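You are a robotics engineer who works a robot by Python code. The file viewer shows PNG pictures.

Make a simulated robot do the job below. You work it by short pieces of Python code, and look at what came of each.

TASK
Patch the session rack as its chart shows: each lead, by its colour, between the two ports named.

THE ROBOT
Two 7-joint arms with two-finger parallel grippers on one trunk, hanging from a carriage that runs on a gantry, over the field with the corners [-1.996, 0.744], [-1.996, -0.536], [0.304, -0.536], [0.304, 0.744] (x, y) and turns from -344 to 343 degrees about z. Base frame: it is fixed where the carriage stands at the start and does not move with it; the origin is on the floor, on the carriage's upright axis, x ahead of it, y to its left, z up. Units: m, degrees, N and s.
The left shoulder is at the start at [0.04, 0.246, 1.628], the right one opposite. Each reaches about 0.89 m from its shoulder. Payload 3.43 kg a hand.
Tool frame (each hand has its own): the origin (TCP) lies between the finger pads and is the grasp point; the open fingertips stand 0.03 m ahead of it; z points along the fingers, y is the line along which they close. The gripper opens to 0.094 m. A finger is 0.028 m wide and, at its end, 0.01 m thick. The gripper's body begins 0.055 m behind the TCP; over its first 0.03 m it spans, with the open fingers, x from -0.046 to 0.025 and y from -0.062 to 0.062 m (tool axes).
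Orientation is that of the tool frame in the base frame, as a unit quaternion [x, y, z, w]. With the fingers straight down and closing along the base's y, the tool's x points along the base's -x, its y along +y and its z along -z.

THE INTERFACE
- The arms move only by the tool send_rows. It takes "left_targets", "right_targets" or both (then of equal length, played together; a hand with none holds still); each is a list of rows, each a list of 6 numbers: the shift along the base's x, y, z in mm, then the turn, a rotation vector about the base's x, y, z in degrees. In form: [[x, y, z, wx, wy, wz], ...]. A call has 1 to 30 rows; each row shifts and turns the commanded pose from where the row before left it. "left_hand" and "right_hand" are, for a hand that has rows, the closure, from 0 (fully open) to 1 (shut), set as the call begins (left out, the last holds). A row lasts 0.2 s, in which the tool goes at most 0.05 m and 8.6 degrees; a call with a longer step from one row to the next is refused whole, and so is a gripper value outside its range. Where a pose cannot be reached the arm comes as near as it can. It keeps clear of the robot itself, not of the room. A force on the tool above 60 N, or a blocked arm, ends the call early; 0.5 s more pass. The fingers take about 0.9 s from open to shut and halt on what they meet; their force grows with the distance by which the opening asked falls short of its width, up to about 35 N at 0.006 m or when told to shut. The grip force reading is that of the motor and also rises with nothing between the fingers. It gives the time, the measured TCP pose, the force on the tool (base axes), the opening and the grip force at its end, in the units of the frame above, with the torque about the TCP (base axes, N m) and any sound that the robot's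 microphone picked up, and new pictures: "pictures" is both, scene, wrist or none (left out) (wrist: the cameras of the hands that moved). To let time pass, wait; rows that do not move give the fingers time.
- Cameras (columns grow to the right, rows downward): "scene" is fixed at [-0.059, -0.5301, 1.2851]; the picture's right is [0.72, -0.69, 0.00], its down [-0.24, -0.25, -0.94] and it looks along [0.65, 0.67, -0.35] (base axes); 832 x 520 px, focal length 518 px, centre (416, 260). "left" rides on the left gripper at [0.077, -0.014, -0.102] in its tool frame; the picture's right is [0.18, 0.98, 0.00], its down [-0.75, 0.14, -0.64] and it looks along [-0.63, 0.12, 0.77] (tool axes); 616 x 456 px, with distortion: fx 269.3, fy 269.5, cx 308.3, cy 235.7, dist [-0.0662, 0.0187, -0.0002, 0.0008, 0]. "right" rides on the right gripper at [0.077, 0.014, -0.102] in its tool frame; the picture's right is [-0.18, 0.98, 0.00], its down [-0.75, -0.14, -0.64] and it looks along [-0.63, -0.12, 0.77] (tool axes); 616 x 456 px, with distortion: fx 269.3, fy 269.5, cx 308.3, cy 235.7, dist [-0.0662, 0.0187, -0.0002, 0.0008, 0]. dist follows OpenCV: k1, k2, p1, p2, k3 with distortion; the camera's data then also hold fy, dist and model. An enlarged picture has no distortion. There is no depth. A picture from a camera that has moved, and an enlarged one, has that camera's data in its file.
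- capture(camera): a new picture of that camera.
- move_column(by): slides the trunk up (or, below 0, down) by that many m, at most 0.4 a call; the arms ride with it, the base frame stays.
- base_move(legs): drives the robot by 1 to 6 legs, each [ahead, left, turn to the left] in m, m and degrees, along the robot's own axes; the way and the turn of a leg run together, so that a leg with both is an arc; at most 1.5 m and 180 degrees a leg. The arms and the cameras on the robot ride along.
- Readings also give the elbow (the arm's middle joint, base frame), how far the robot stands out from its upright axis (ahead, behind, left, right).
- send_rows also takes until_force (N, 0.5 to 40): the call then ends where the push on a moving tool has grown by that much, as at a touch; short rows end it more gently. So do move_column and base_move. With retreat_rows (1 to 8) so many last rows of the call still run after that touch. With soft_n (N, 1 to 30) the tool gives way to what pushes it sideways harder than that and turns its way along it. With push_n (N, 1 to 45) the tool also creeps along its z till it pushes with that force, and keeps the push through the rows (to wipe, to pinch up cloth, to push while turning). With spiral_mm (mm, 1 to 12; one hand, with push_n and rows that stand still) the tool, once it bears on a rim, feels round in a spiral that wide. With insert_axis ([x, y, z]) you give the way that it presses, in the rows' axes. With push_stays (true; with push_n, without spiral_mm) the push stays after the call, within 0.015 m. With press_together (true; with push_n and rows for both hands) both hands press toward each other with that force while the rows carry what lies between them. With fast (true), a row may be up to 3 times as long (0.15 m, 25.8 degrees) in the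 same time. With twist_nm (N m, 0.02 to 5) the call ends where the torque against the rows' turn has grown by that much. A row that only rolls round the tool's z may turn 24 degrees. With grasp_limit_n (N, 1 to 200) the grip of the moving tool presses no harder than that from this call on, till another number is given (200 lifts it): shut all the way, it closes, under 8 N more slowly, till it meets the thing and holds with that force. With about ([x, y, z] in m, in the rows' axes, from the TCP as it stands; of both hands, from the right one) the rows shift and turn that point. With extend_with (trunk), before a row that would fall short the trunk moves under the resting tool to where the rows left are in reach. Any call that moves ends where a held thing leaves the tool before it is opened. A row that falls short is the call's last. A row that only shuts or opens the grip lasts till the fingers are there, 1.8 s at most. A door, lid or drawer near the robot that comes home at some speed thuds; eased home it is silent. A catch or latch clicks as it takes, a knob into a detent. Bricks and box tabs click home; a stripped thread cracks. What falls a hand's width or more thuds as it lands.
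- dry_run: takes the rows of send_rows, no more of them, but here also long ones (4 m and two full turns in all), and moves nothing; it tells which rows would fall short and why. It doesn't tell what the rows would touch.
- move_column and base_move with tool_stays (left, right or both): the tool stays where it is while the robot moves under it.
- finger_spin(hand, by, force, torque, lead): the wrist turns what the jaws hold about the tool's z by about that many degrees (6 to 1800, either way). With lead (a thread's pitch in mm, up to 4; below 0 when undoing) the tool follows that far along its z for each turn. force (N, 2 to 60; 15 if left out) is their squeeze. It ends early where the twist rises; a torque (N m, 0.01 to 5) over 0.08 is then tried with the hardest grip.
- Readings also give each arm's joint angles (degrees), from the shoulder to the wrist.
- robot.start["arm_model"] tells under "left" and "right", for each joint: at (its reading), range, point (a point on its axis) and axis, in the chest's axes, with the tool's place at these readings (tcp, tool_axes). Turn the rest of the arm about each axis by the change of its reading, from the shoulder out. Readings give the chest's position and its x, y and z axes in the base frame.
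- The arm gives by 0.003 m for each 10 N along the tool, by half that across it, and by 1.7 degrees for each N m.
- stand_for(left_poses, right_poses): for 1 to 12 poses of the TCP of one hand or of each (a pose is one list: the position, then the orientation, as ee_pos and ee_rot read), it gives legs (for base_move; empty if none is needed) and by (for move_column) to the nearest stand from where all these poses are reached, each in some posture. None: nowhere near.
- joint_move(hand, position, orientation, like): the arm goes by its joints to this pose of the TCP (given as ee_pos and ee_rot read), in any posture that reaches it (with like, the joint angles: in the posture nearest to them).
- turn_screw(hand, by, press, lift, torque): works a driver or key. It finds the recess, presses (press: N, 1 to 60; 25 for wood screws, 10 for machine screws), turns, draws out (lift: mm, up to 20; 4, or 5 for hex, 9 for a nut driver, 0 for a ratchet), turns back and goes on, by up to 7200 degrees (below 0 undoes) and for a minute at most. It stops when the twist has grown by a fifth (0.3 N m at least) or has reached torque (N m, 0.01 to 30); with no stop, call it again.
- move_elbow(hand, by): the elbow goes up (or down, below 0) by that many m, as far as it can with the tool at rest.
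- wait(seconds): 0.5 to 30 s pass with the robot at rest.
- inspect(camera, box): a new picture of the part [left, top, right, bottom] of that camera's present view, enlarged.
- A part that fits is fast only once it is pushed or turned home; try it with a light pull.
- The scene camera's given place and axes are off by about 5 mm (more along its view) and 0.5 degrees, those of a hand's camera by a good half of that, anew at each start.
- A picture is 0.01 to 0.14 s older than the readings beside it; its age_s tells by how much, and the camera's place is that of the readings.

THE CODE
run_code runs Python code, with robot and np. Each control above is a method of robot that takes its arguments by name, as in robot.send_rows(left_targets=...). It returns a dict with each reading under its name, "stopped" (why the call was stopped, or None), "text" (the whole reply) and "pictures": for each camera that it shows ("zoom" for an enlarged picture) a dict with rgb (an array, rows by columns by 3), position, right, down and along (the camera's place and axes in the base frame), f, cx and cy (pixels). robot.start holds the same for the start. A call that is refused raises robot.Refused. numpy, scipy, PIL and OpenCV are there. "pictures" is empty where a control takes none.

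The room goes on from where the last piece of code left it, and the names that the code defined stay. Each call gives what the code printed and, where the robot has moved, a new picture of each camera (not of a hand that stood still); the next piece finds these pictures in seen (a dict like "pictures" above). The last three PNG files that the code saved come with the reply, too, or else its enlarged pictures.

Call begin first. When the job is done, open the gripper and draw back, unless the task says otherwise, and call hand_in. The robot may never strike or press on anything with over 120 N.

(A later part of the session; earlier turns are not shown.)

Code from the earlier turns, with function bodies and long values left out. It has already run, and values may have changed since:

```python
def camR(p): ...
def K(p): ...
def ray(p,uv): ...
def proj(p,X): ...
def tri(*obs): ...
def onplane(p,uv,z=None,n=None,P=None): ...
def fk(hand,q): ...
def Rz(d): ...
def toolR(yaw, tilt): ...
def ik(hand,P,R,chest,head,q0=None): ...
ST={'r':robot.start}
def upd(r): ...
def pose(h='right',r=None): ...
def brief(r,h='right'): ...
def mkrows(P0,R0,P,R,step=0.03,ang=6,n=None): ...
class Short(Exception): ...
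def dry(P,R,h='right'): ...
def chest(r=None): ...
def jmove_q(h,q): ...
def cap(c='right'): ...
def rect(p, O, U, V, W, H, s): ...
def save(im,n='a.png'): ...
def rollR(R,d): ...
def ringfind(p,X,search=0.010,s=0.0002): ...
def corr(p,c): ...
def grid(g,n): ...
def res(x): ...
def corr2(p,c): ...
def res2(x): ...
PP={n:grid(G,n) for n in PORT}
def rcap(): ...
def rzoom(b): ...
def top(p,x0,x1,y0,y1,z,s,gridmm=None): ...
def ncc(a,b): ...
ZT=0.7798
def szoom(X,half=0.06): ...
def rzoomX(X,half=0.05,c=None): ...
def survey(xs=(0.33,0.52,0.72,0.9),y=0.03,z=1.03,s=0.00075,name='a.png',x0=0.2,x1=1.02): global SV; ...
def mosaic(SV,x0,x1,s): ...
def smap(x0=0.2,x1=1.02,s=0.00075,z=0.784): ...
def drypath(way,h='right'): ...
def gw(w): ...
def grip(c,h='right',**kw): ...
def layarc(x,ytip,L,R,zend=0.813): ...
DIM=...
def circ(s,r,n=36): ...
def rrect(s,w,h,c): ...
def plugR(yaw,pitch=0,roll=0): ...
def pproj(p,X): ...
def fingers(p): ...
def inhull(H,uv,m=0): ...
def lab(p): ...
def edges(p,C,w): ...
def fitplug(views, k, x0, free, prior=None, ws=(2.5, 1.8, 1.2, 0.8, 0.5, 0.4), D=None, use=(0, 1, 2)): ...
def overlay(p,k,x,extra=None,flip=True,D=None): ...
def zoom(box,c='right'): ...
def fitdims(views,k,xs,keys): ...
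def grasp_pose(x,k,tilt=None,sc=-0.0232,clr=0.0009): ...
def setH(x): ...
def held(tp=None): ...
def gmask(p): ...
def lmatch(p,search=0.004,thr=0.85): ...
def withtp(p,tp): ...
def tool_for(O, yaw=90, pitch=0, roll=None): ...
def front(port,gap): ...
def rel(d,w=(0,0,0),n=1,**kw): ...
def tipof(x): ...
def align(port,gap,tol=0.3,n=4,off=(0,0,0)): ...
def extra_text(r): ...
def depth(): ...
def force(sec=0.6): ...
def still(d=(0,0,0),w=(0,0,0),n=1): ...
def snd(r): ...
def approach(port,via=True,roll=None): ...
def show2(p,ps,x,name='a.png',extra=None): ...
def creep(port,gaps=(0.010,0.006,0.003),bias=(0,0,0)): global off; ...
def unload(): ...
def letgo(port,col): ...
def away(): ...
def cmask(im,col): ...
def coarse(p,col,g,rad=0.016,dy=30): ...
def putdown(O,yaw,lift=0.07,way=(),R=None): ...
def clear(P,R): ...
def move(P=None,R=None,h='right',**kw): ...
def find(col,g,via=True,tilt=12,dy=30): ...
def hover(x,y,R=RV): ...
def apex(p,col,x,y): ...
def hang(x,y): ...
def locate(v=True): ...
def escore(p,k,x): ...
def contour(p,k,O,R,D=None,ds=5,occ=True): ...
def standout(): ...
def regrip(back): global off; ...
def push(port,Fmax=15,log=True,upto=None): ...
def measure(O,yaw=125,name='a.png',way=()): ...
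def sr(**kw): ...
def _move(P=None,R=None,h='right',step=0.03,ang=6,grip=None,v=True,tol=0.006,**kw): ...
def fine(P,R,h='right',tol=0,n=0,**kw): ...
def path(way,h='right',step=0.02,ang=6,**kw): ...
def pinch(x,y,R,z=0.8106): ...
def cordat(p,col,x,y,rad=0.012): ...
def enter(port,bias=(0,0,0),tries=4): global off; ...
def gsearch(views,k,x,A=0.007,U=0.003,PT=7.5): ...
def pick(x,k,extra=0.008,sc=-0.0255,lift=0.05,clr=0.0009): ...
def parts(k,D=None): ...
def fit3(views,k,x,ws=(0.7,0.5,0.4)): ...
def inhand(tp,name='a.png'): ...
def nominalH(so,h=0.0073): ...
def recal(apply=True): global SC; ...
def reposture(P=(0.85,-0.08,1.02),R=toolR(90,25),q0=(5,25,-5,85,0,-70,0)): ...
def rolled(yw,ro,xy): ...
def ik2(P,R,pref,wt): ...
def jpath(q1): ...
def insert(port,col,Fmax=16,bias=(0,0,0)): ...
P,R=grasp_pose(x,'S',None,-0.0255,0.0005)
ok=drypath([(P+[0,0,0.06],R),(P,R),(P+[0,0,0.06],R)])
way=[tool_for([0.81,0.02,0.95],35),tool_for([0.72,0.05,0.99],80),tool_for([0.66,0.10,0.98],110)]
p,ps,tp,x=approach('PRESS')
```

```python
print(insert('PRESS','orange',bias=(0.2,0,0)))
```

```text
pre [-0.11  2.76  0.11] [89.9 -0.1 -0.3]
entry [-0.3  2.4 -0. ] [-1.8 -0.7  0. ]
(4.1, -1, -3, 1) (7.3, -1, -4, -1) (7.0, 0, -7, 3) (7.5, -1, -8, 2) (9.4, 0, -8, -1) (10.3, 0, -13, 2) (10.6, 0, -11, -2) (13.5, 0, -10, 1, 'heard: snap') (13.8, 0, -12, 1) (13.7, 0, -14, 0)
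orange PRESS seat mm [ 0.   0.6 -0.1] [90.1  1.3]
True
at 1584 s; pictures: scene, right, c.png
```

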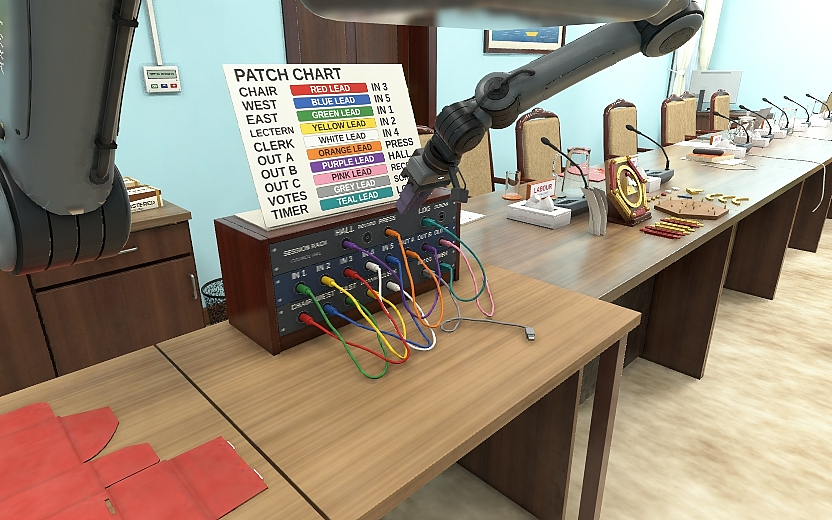

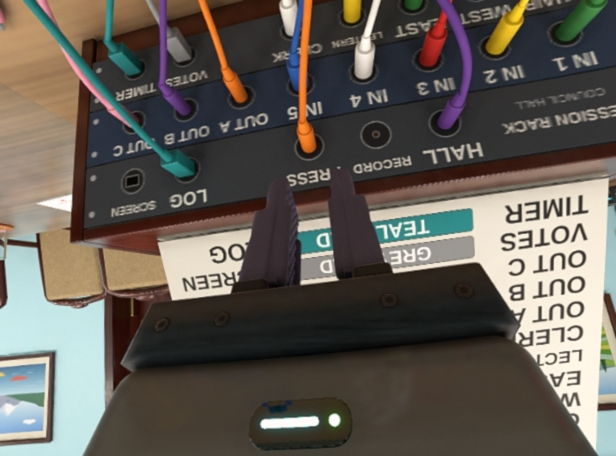

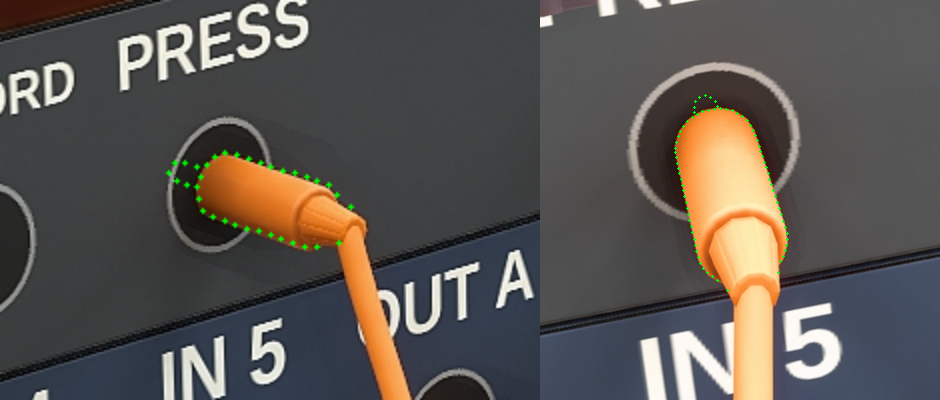

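```python
P,R=pose();move([0.70,0.14,1.06],R,v=False)
move([0.90,0.12,1.02],toolR(90,20),v=False);r=move([0.915,0.19,0.92],toolR(85,20),v=False);print(r['right_joint angles'])
g=[0.912,0.232,48];X=np.array([g[0],g[1],ZT+0.006]);a=plugR(g[2])[:,0]
p=rzoomX(X-a*0.008,0.075);x,sc=coarse(p,'pink',g,dy=30);p=rzoomX(x[:3]-a*0.006,0.05)
x1,e,n=fitplug([p],'S',x,[0,1,3],use=(0,1));print(x,sc,x1,e)
save(overlay(p,'S',x1)[28:428,58:558],'a.png');save(smap(x0=0.5,s=0.0007),'b.png')
```

```text
[32.8, 64.0, -66.5, 59.0, -33.3, -0.9, 81.1]
[ 0.9145  0.2315  0.7858 51.      0.      0.    ] 0.37021005153656006 [ 0.9175  0.2349  0.7858 49.1056  0.      0.    ] 0.001575279993378869
at 1589 s; pictures: scene, right, a.png, b.png
```

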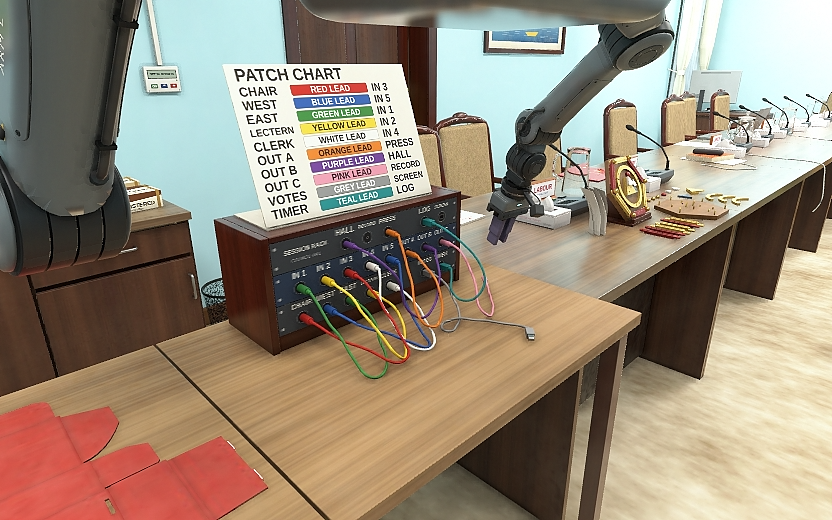

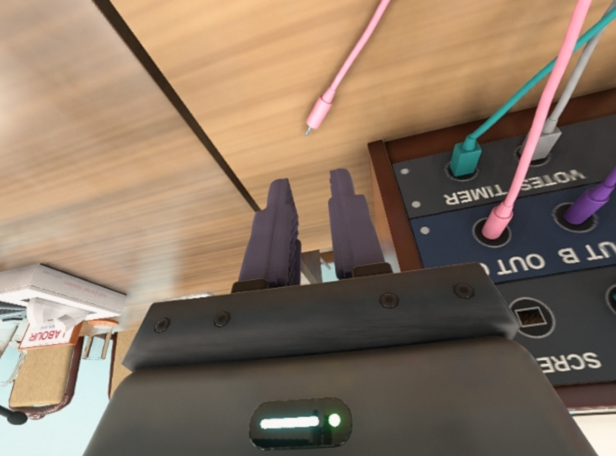

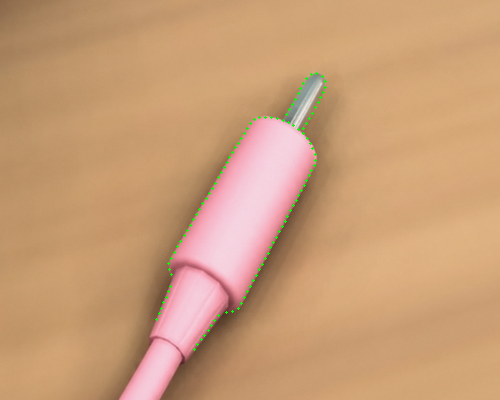

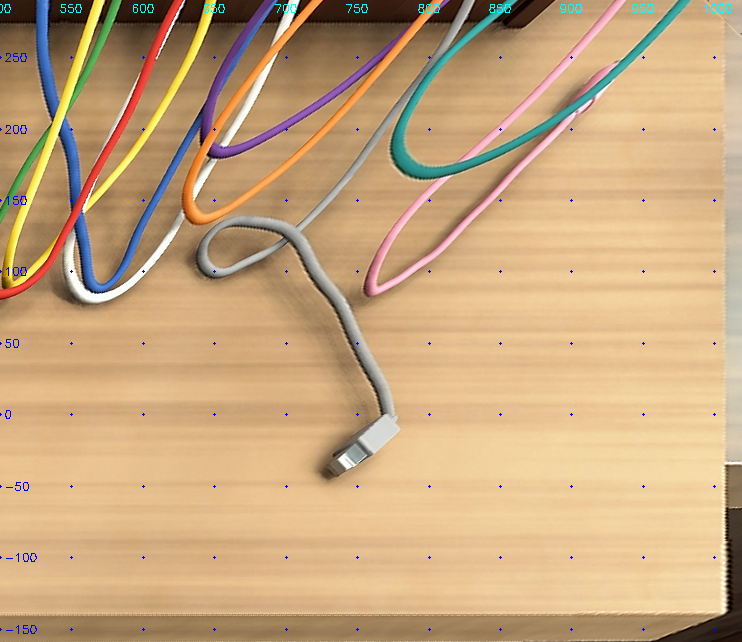

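```python
x=x1.copy();a=plugR(x[3])[:,0];cc=x[:3]-a*0.0225
xg=x.copy();xg[3]=61;xg[:3]=cc+plugR(61)[:,0]*0.0225
P,R=grasp_pose(xg,'S',None,-0.0255,0.0005);print(P,clear(P,R),clear(P+[0,0,0.06],R))
if drypath([(P+[0,0,0.07],R),(P,R),(P+[0.01,-0.03,0.07],R)]):
    move(P+[0.005,-0.005,0.07],R,v=False,grip=gw(0.023));r=move(P+[0,0,0.022],R,step=0.008,until_force=4,v=False);print(r['stopped'],r['right_contact_force'])
    p=rzoomX(x[:3],0.035);x2,e,n=fitplug([p],'S',x,[0,1,3],ws=(1.8,1.2,0.8,0.5),use=(0,1));print(x2-x,e)
    save(overlay(p,'S',x2),'a.png');zoom([420,190,580,330],'scene')
```

```text
[0.8972 0.2077 0.8123] 0.030297096402161994 0.030297096402161994
4 every row is in reach
None [-0.6, 0.2, -0.8]
[ 0.0009  0.0004  0.     -0.203   0.      0.    ] 0.11198117466777338
at 1593 s; pictures: scene, right, a.png
```

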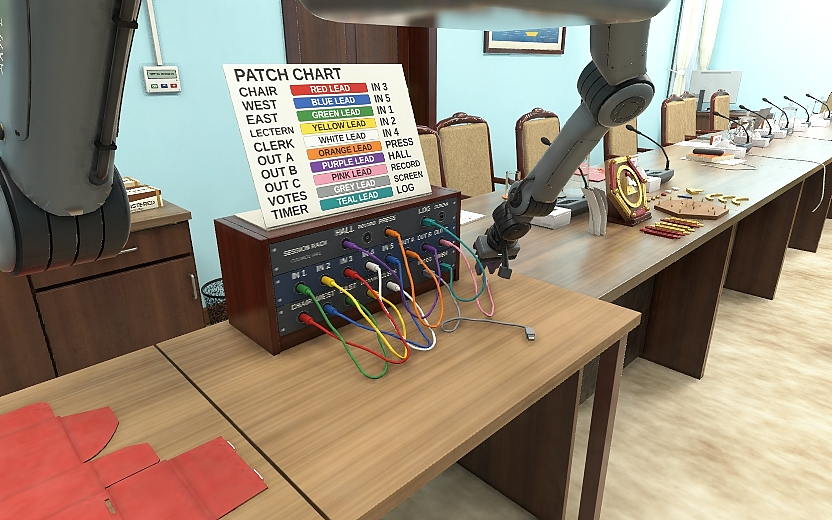

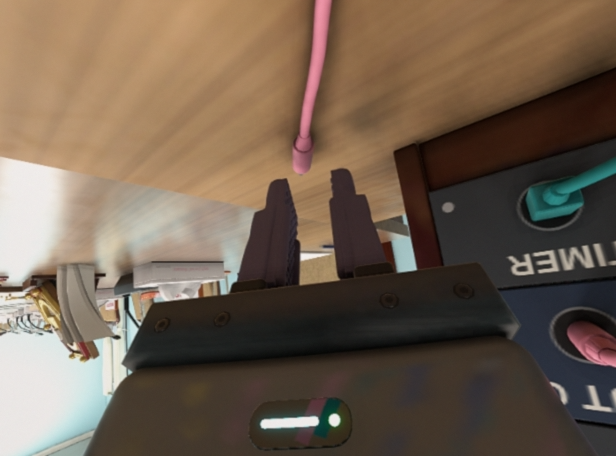

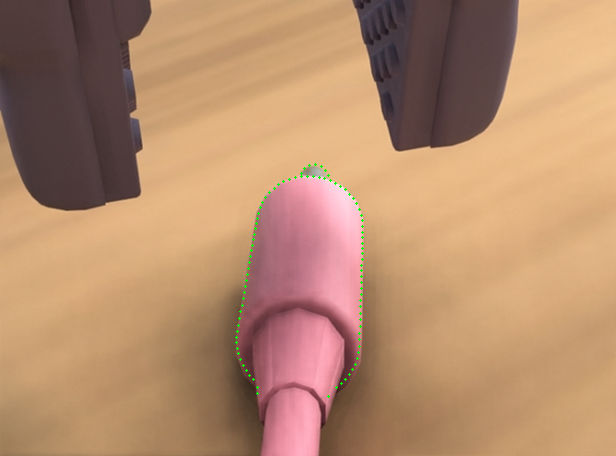

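```python
P=P+[0.0004,0,0]
move(P+[0,0,0.012],R,v=False)
r=move(P,R,step=0.003,until_force=3,v=False);print(r['stopped'],(pose()[0]-P)*1000)
if r['stopped'] and pose()[0][2]>P[2]+0.002:raise Short('early')
if not r['stopped'] and pose()[0][2]>P[2]+0.0007:r=rel([0,0,-1.2],n=2,until_force=3)
r=grip(1.0,grasp_limit_n=200);r=grip(1.0);print('w',r['right_gripper_width'],r['right_grasp_force'],r['right_contact_force'])
ST['H']=nominalH(0.0255-0.0022,DIM['S']['r']);ST['k']='S'
move(ST['C'][0]+[0.005,-0.01,0.04],step=0.012,v=False)
x=measure([0.90,0.16,0.90],yaw=115,way=[tool_for([0.925,0.19,0.87],80)])
```

```text
None [-0.7882 -0.1455 -0.0804]
w 0.0107 34.8 [-1.1, -0.2, 0.0]
loc [0, 36, 6] [-0.44  0.64  0.87] [ 0.04  0.04 -0.  ] 0.05
inhand score 22.0 0.02 H [24.1 -0.3  7.6] [-0.3 -0.6  0. ]
at 1601 s; pictures: scene, right, a.png
```

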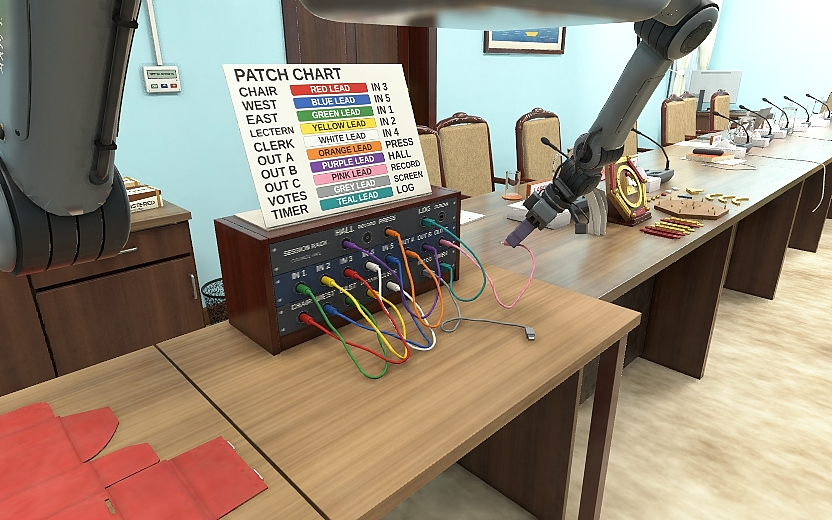

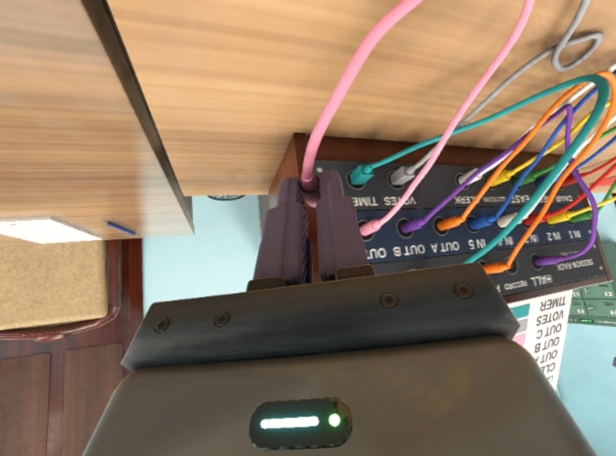

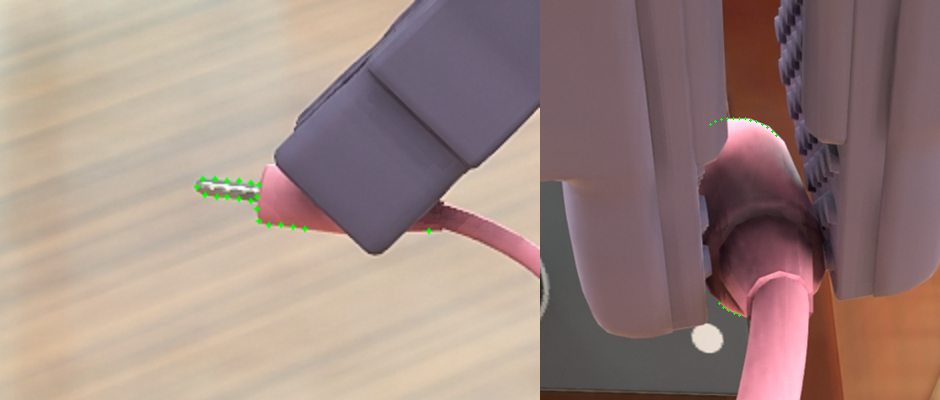

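```python
way=[tool_for([0.88,0.19,1.06],100),tool_for([0.76,0.20,1.10],95),tool_for([0.66,0.20,1.08],95),tool_for([0.59,0.19,1.02],100)]
if drypath(way+[tool_for([0.585,0.17,0.975],120),tool_for(front('RECORD',0.045)),tool_for(front('RECORD',-0.013))]):
    path(way[:2],step=0.014,ang=4);print(ST['r']['right_contact_force'],ST['r']['right_joint angles']);a=zoom([340,140,580,340],'scene')
    for w in way[2:]:
        r=move(*w,step=0.005,until_force=3,v=False);print(r['stopped'],r['right_contact_force'],r['right_joint angles'])
        if r['stopped']:break
    zoom([340,140,580,340],'scene')
```

```text
10 every row is in reach
[0.6, -0.7, 0.2] [23.5, 95.1, -59.9, 118.5, -14.7, -18.2, 93.0]
None [0.2, -0.6, 0.5] [23.3, 84.0, -58.9, 125.6, -18.8, -35.3, 93.7]
None [0.7, 0.0, -0.5] [22.4, 72.3, -67.4, 121.2, -7.9, -40.6, 79.8]
at 1616 s; pictures: scene, right, 2170_zoom.png, 2173_zoom.png
```

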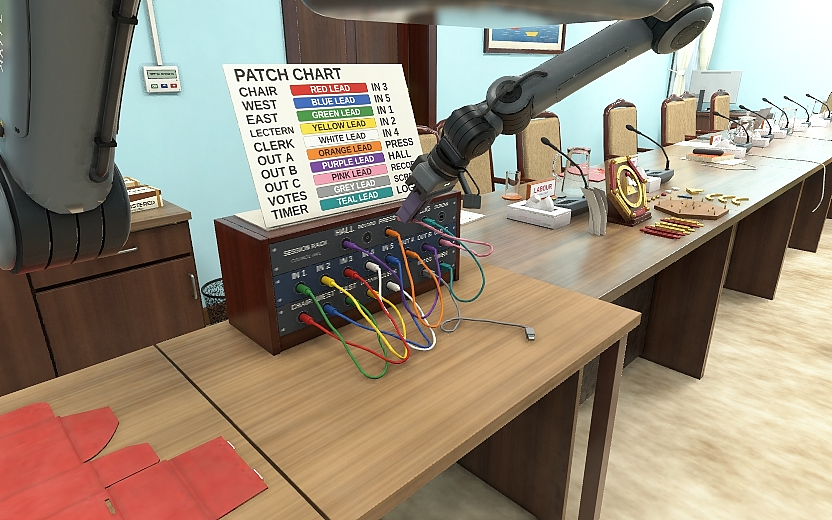

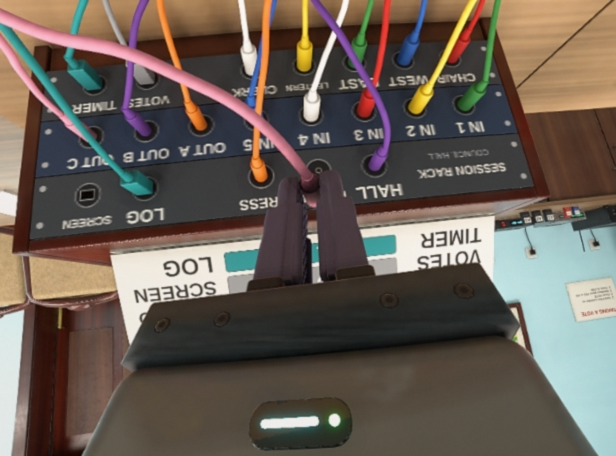

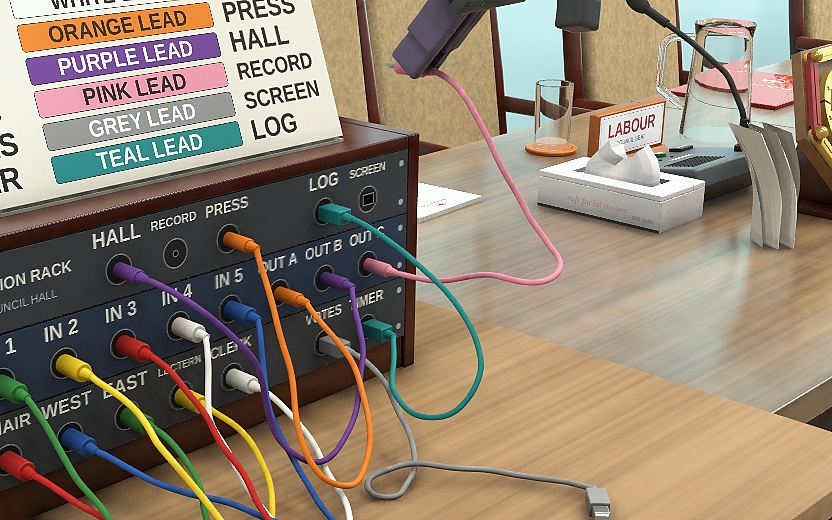

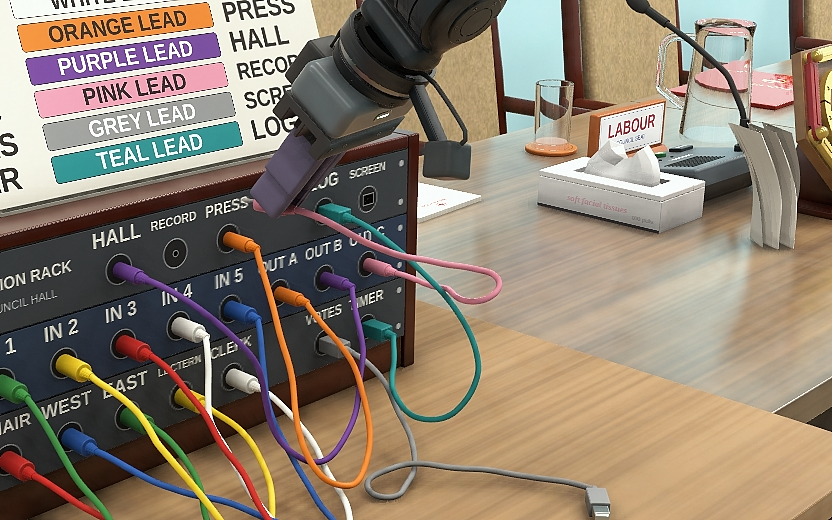

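```python
x=measure([0.585,0.195,0.985],yaw=115)
p,ps,tp,x=approach('RECORD');show2(p,ps,x,'b.png',[PP['RECORD']]);print(ST['r']['right_contact_force'])
```

```text
loc [19, 36, 40] [-2.17 -1.02 -0.26] [ 0.05 -0.03 -0.1 ] 0.15
inhand score 24.0 0.01 H [24.5 -0.3  7.6] [-0.3 -0.9  0. ]
loc [41, 18, 15] [-0.6  -0.03 -0.88] [-0.03 -0.08 -0.07] 0.05
[-0.9, -0.8, -0.5]
at 1620 s; pictures: scene, right, a.png, b.png
```

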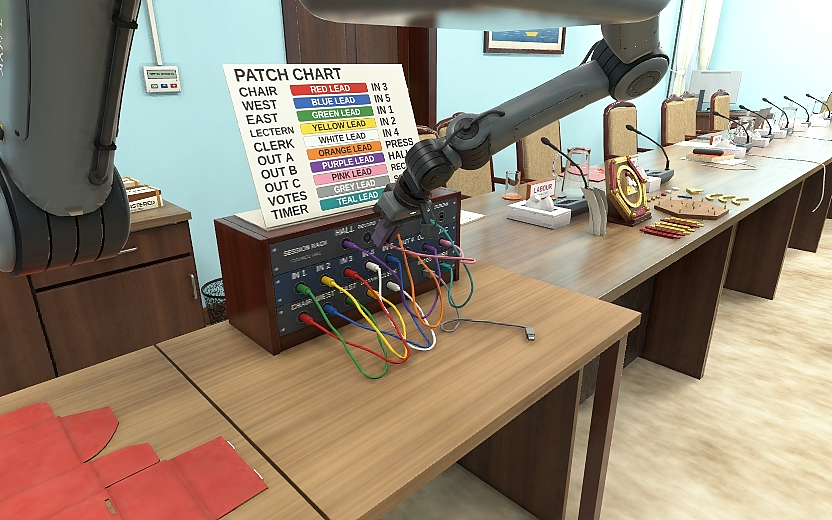

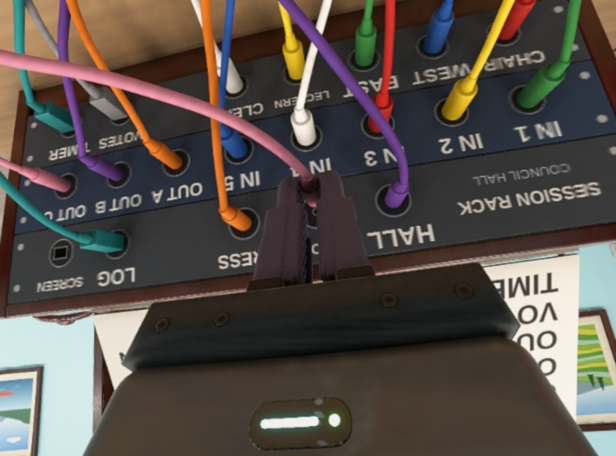

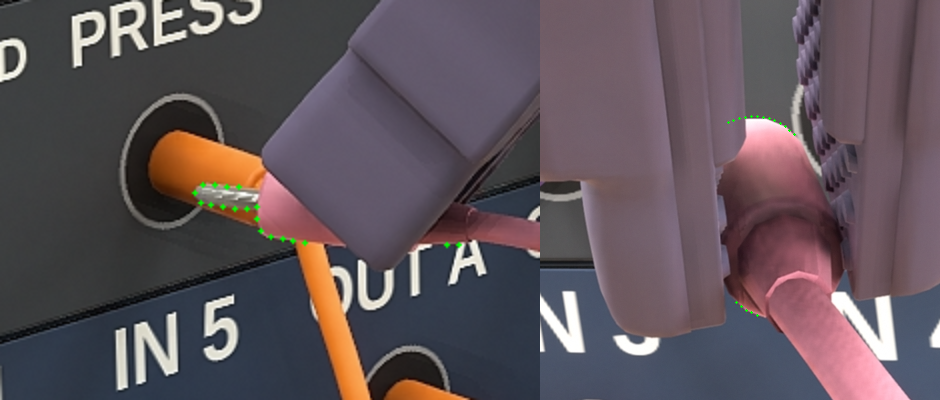

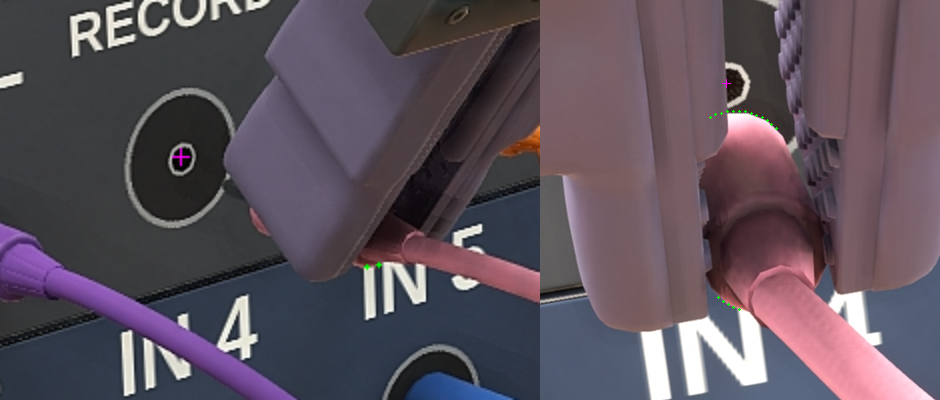

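```python
print(insert('RECORD','pink',bias=(0.15,0,0)))
```

```text
pre [-0.11  3.13 -0.2 ] [90.2 -0.1  0. ]
entry [ 0.1  0.7 -0.3] [-0.1 -0.9  0. ]
entry [-0.2  2.3  0.4] [-1.2 -0.9 -0.8]
(4.7, -1, -3, 0) (7.8, -1, -5, 2) (8.3, 0, -8, 2) (8.6, 1, -9, 0) (10.4, -1, -12, 2) (12.6, -1, -9, -2, 'heard: snap') (13.2, 0, -10, 0) (14.8, 0, -12, 2) (14.9, 2, -17, 0)
pink RECORD seat mm [-0.   0.6  0. ] [90.4  0.5]
True
at 1646 s; pictures: scene, right, c.png
```

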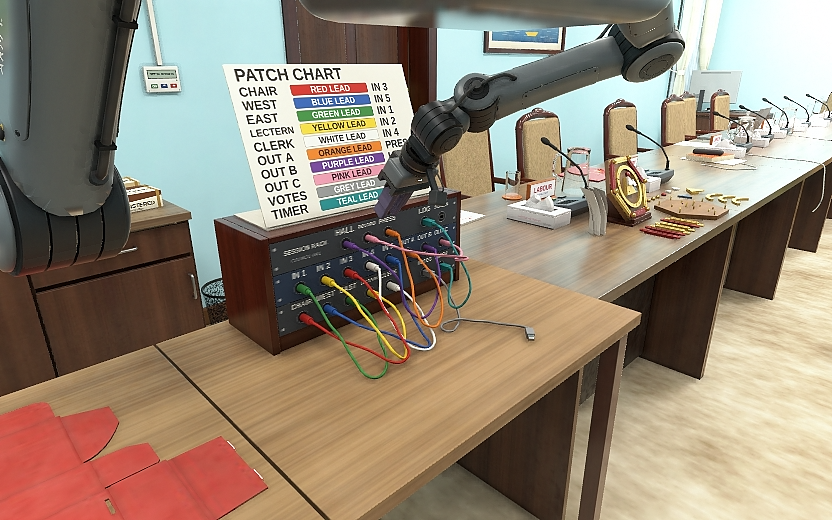

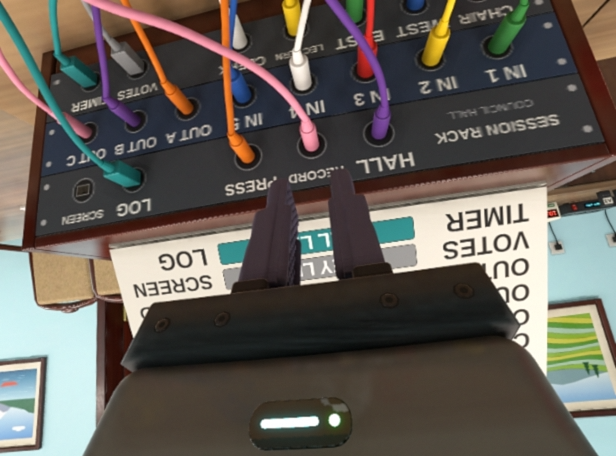

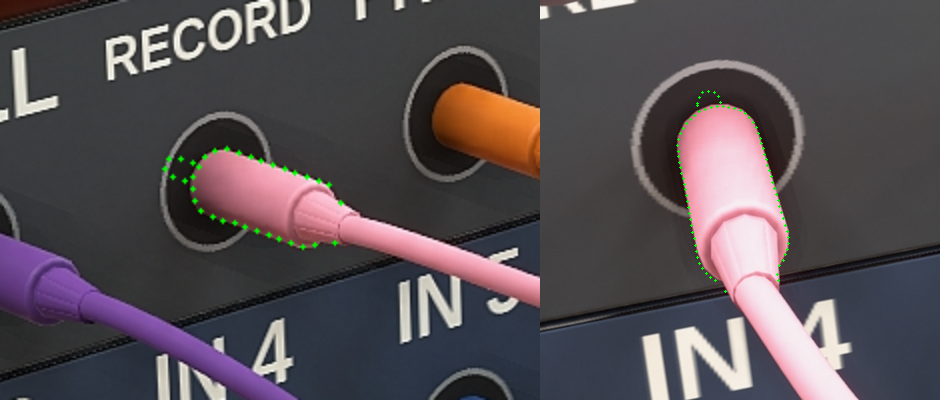

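```python
P,R=pose();move([0.70,0.15,1.06],R,v=False);r=move([0.84,0.05,1.02],toolR(90,20),v=False);print(r['right_joint angles'])
save(smap(x0=0.5,s=0.0007),'b.png')
g=[0.742,-0.028,220]
for yw in (130,160,220,40):
    print(yw,drypath([(np.array([0.755,-0.02,0.95]),toolR((90+yw)/2,5)),(np.array([0.755,-0.02,0.90]),toolR(yw,0)),(np.array([0.755,-0.02,0.811]),toolR(yw,0))]))
zoom([420,220,580,360],'scene')
```

```text
[11.0, 96.1, -62.5, 108.6, -18.8, -11.4, 95.7]
4 every row is in reach
130 True
5 every row is in reach
160 True
7 every row is in reach
220 True
4 every row is in reach
40 True
at 1649 s; pictures: scene, right, b.png
```

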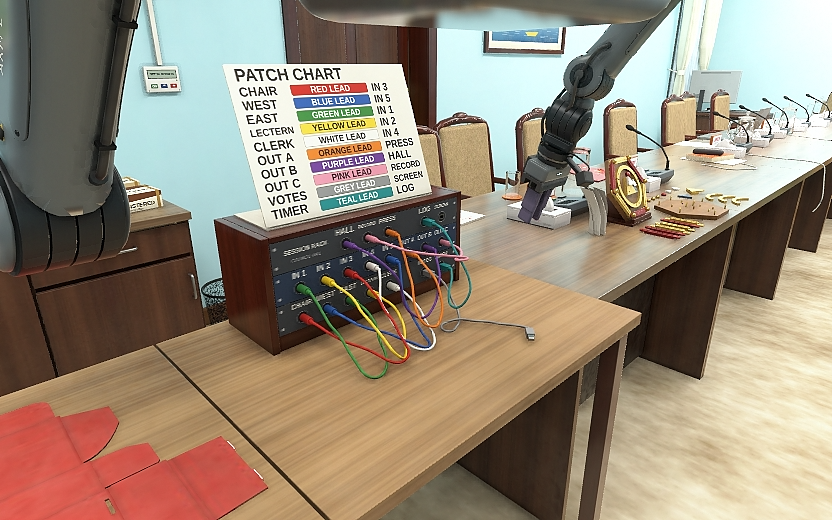

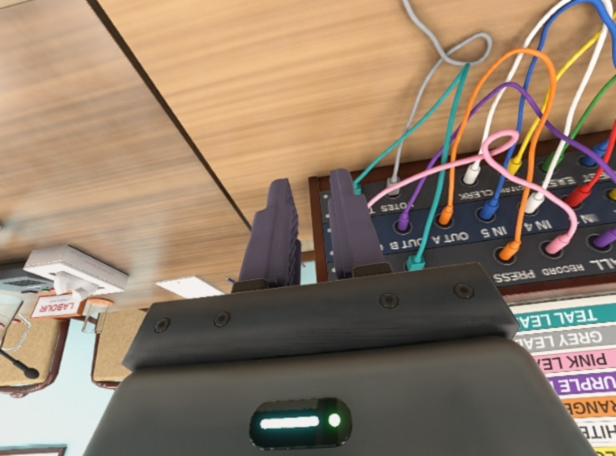

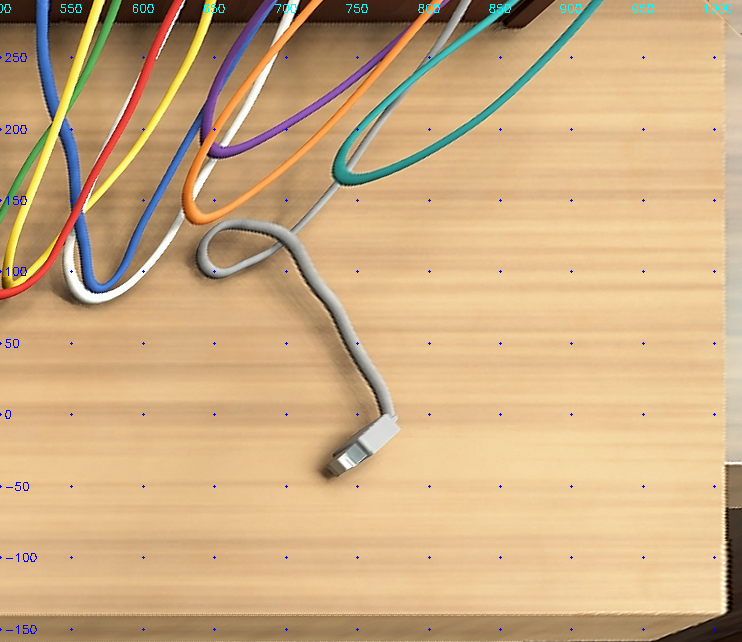

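```python
R=toolR(40,0)
move([0.80,0.0,0.98],toolR(65,8),v=False,grip=gw(0.028));r=move([0.765,-0.012,0.89],R,v=False);print(r['right_joint angles'])
g=[0.742,-0.028,220];X=np.array([g[0],g[1],ZT+0.007]);a=plugR(g[2])[:,0]
p=rzoomX(X-a*0.008,0.075);x,sc=coarse(p,'grey',g,dy=30);p=rzoomX(x[:3]-a*0.006,0.05);ps=szoom(x[:3],0.07)
x1,e,n=fitplug([p],'U',x,[0,1,3],use=(0,1));x2,e2,n=fitplug([p,ps],'U',x1,[0,1,2,3,4,5],use=(0,1));print(x,sc,x1,e,x2,e2)
ST['k']='U';show2(p,ps,x1,'a.png')
```

```text
[13.7, 73.6, -66.4, 96.1, -39.1, -20.8, 146.3]
[  0.741   -0.032    0.7864 223.       0.       0.    ] 0.8428189158439636 [  0.7414  -0.0311   0.7864 221.8746   0.       0.    ] 0.004043956140150517 [  0.7427  -0.03     0.7873 221.8798   3.1673  -0.2016] 0.020052794709266613
at 1652 s; pictures: scene, right, a.png
```

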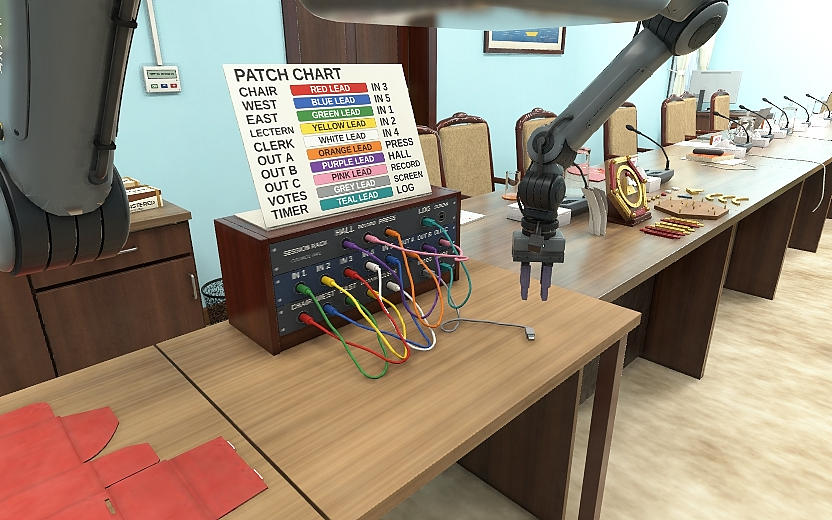

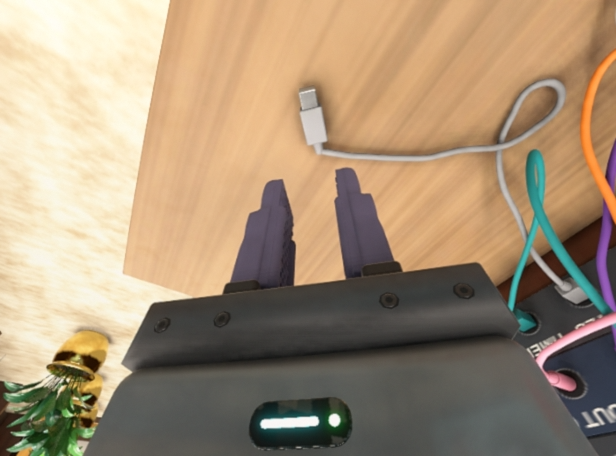

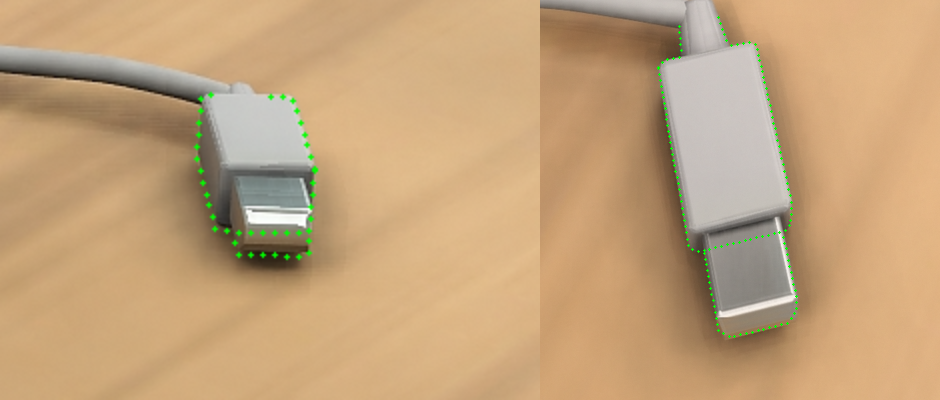

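```python
x=x1;a=plugR(x[3])[:,0];c=x[:3]-a*0.011;y0=x[3]-180;R=toolR(y0,0)
w1=[(np.array([c[0],c[1],0.87]),R),(np.array([0.74,-0.03,0.875]),toolR(y0+60,0)),(np.array([0.72,-0.035,0.875]),toolR(y0+120,0))]
w2=[(np.array([0.69,-0.04,0.87]),toolR(y0+180,0)),(np.array([0.665,-0.04,0.86]),toolR(275,0))]
if drypath([(np.array([c[0],c[1],0.811]),R)]+w1+w2+[(np.array([0.665,-0.04,0.811]),toolR(275,0))]):
    move([c[0],c[1],0.83],R,v=False)
    r=move([c[0],c[1],0.8115],R,step=0.003,until_force=3,v=False);print(r['stopped'],pose()[0])
    r=grip(1.0,grasp_limit_n=200);print(r['right_gripper_width'],r['right_grasp_force'])
    if abs(r['right_gripper_width']-0.0146)>0.002:raise Short('width')
    zg=pose()[0][2]
    path(w1,step=0.012,ang=5);print(ST['r']['right_contact_force'],ST['r']['right_joint angles']);zoom([400,220,580,360],'scene')
```

```text
13 every row is in reach
None [ 0.7489 -0.0239  0.8126]
0.0149 34.9
[0.7, 0.4, 0.6] [21.7, 71.6, -80.6, 100.4, -34.3, -25.7, 29.5]
at 1662 s; pictures: scene, right, 2262_zoom.png
```

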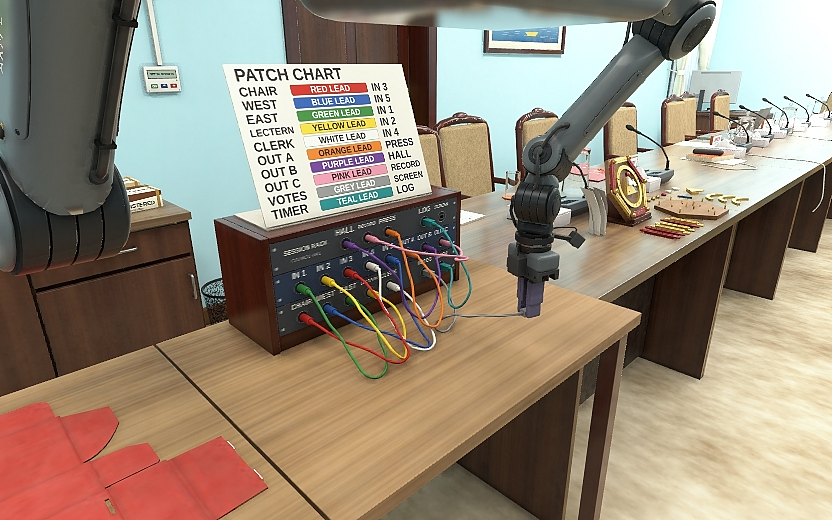

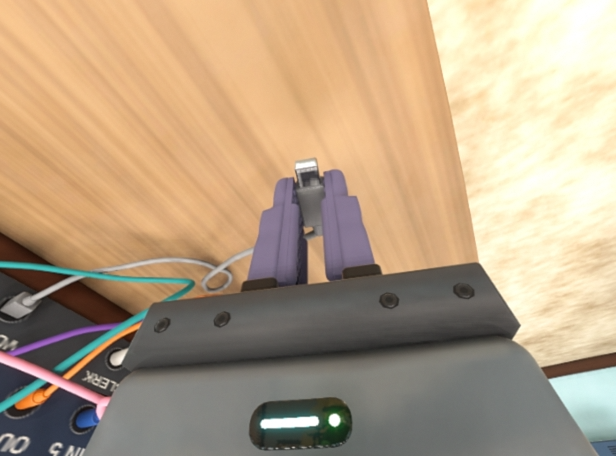

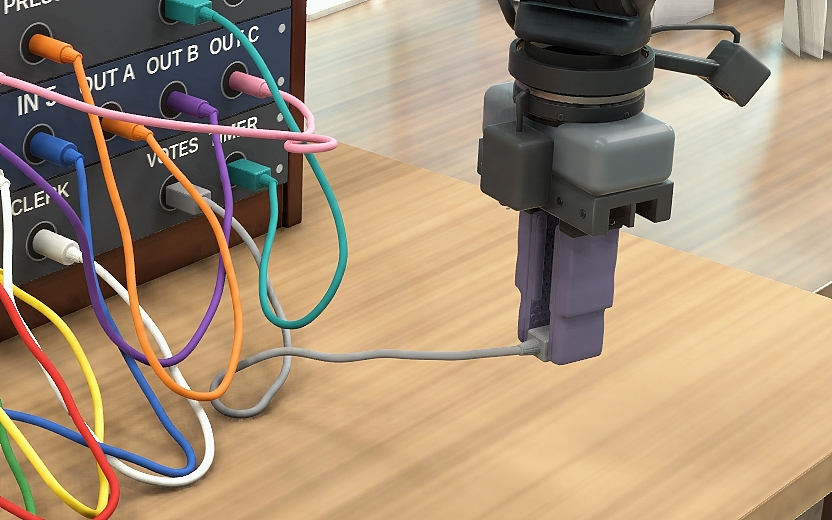

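```python
w2=[(np.array([0.75,-0.05,0.885]),toolR(y0+180,0)),(np.array([0.78,-0.06,0.885]),toolR(275,0))]
if drypath(w2+[(np.array([0.80,-0.03,0.811]),toolR(275,0))]):
    path(w2,step=0.012,ang=5);print(ST['r']['right_contact_force'],ST['r']['right_joint angles']);zoom([400,220,580,360],'scene')
```

```text
5 every row is in reach
[0.1, 0.2, 0.5] [30.0, 78.7, -93.8, 99.3, -27.7, -18.0, -86.6]
at 1667 s; pictures: scene, right, 2266_zoom.png
```

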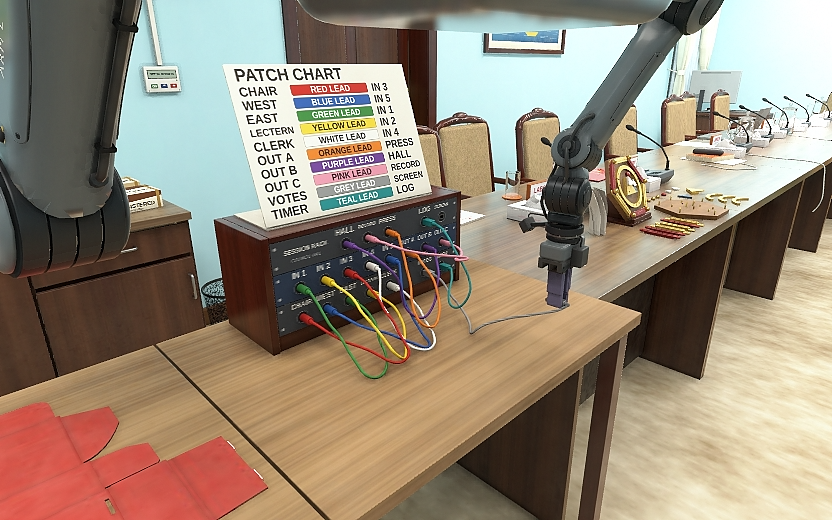

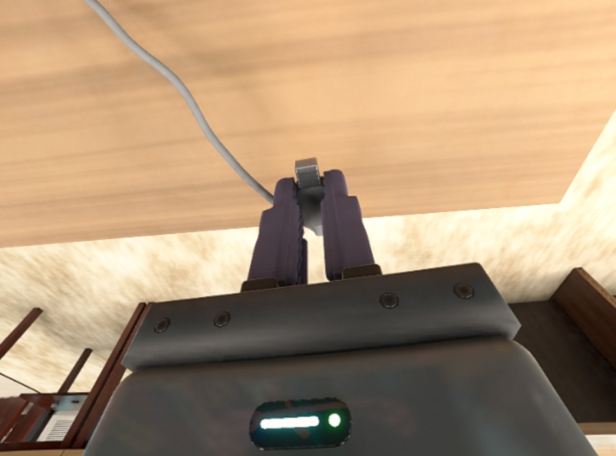

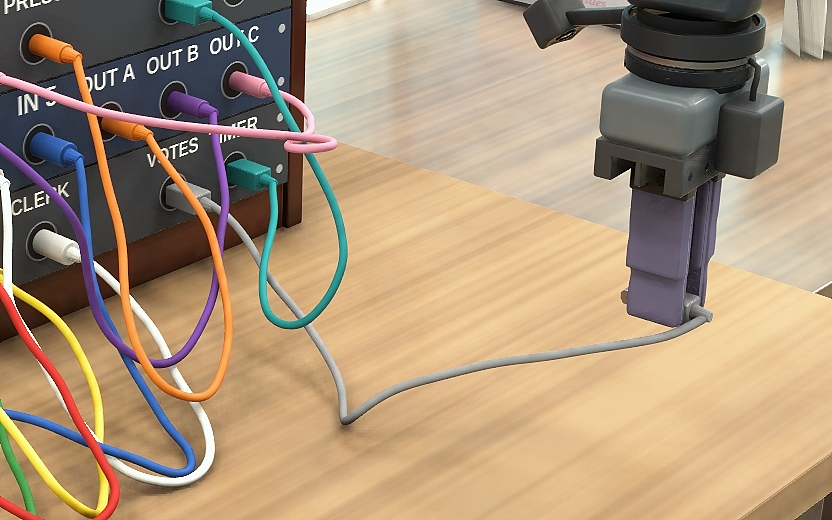

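```python
R=toolR(272,0);way=[(np.array([0.86,-0.02,0.87]),R),(np.array([0.88,0.07,0.85]),R),(np.array([0.88,0.08,0.825]),R)]
if drypath(way+[(np.array([0.88,0.08,0.811]),R)]):
    path(way,step=0.012,ang=5)
    r=move([0.88,0.08,zg],R,step=0.003,until_force=3,v=False);print(r['stopped'],pose()[0],r['right_contact_force'])
    grip(gw(0.027));move(pose()[0]+[0,0,0.08],R,step=0.012,v=False)
    save(smap(x0=0.5,s=0.0007),'b.png')
```

```text
4 every row is in reach
stopped in row 5 (right hand): the force on the tool changed by as much as was asked; the commanded pose now lies on the row's line, as far along as the tool got [0.8809 0.0807 0.8129] [-0.3, -0.1, -0.8]
at 1676 s; pictures: scene, right, b.png
```

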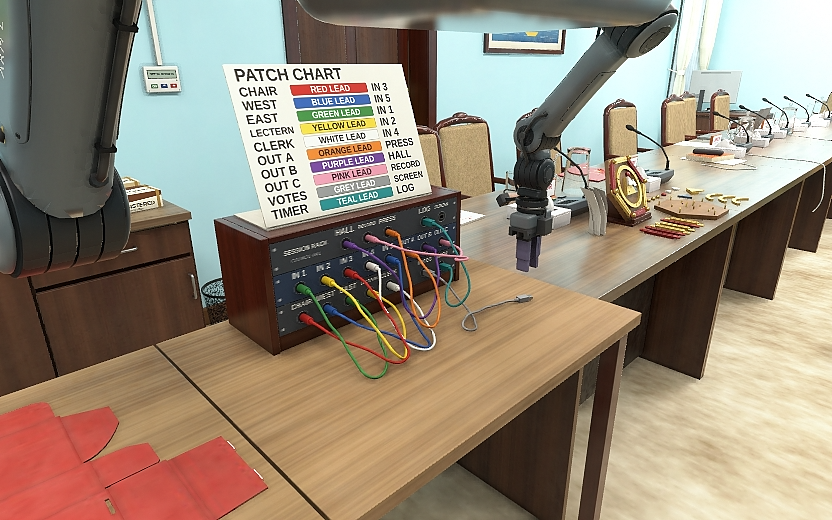

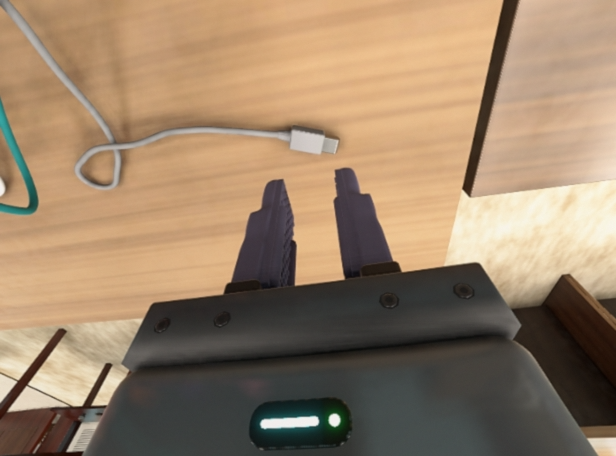

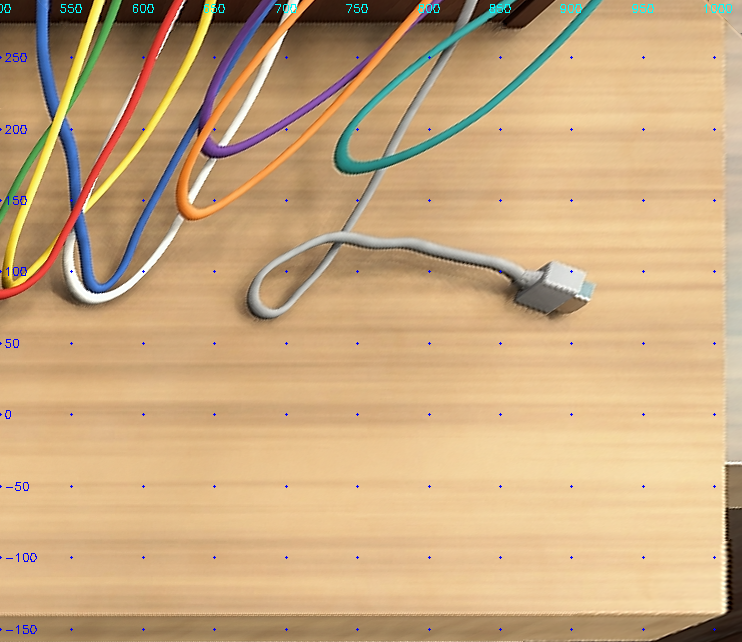

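```python
print(robot.start['arm_model']['right']['range'])
move([0.885,0.07,0.89],toolR(220,0),v=False,grip=gw(0.028));r=move([0.875,0.085,0.885],toolR(165,0),v=False);print(r['right_joint angles'])
g=[0.895,0.078,-15];X=np.array([g[0],g[1],ZT+0.007]);a=plugR(g[2])[:,0]
p=rzoomX(X-a*0.008,0.075);x,sc=coarse(p,'grey',g,dy=30);p=rzoomX(x[:3]-a*0.006,0.05);ps=szoom(x[:3],0.07)
x1,e,n=fitplug([p],'U',x,[0,1,3],use=(0,1));x2,e2,n=fitplug([p,ps],'U',x1,[0,1,2,3,4,5],use=(0,1));print(x,sc,x1,e,x2,e2)
ST['k']='U';show2(p,ps,x1,'a.png')
```

```text
[[-66.0, 170.0], [-23.0, 147.0], [-147.0, 147.0], [2.0, 144.0], [-84.0, 84.0], [-115.0, 115.0], [-172.0, 172.0]]
[28.1, 63.9, -64.5, 64.1, -50.4, -7.3, 5.4]
[  0.8865   0.0805   0.7864 -21.       0.       0.    ] 0.9544771313667297 [  0.8859   0.0808   0.7864 -19.9654   0.       0.    ] 0.006858930781482658 [  0.8863   0.0806   0.7878 -19.9544   0.6219  -0.1953] 0.02043598171332682
at 1681 s; pictures: scene, right, a.png
```

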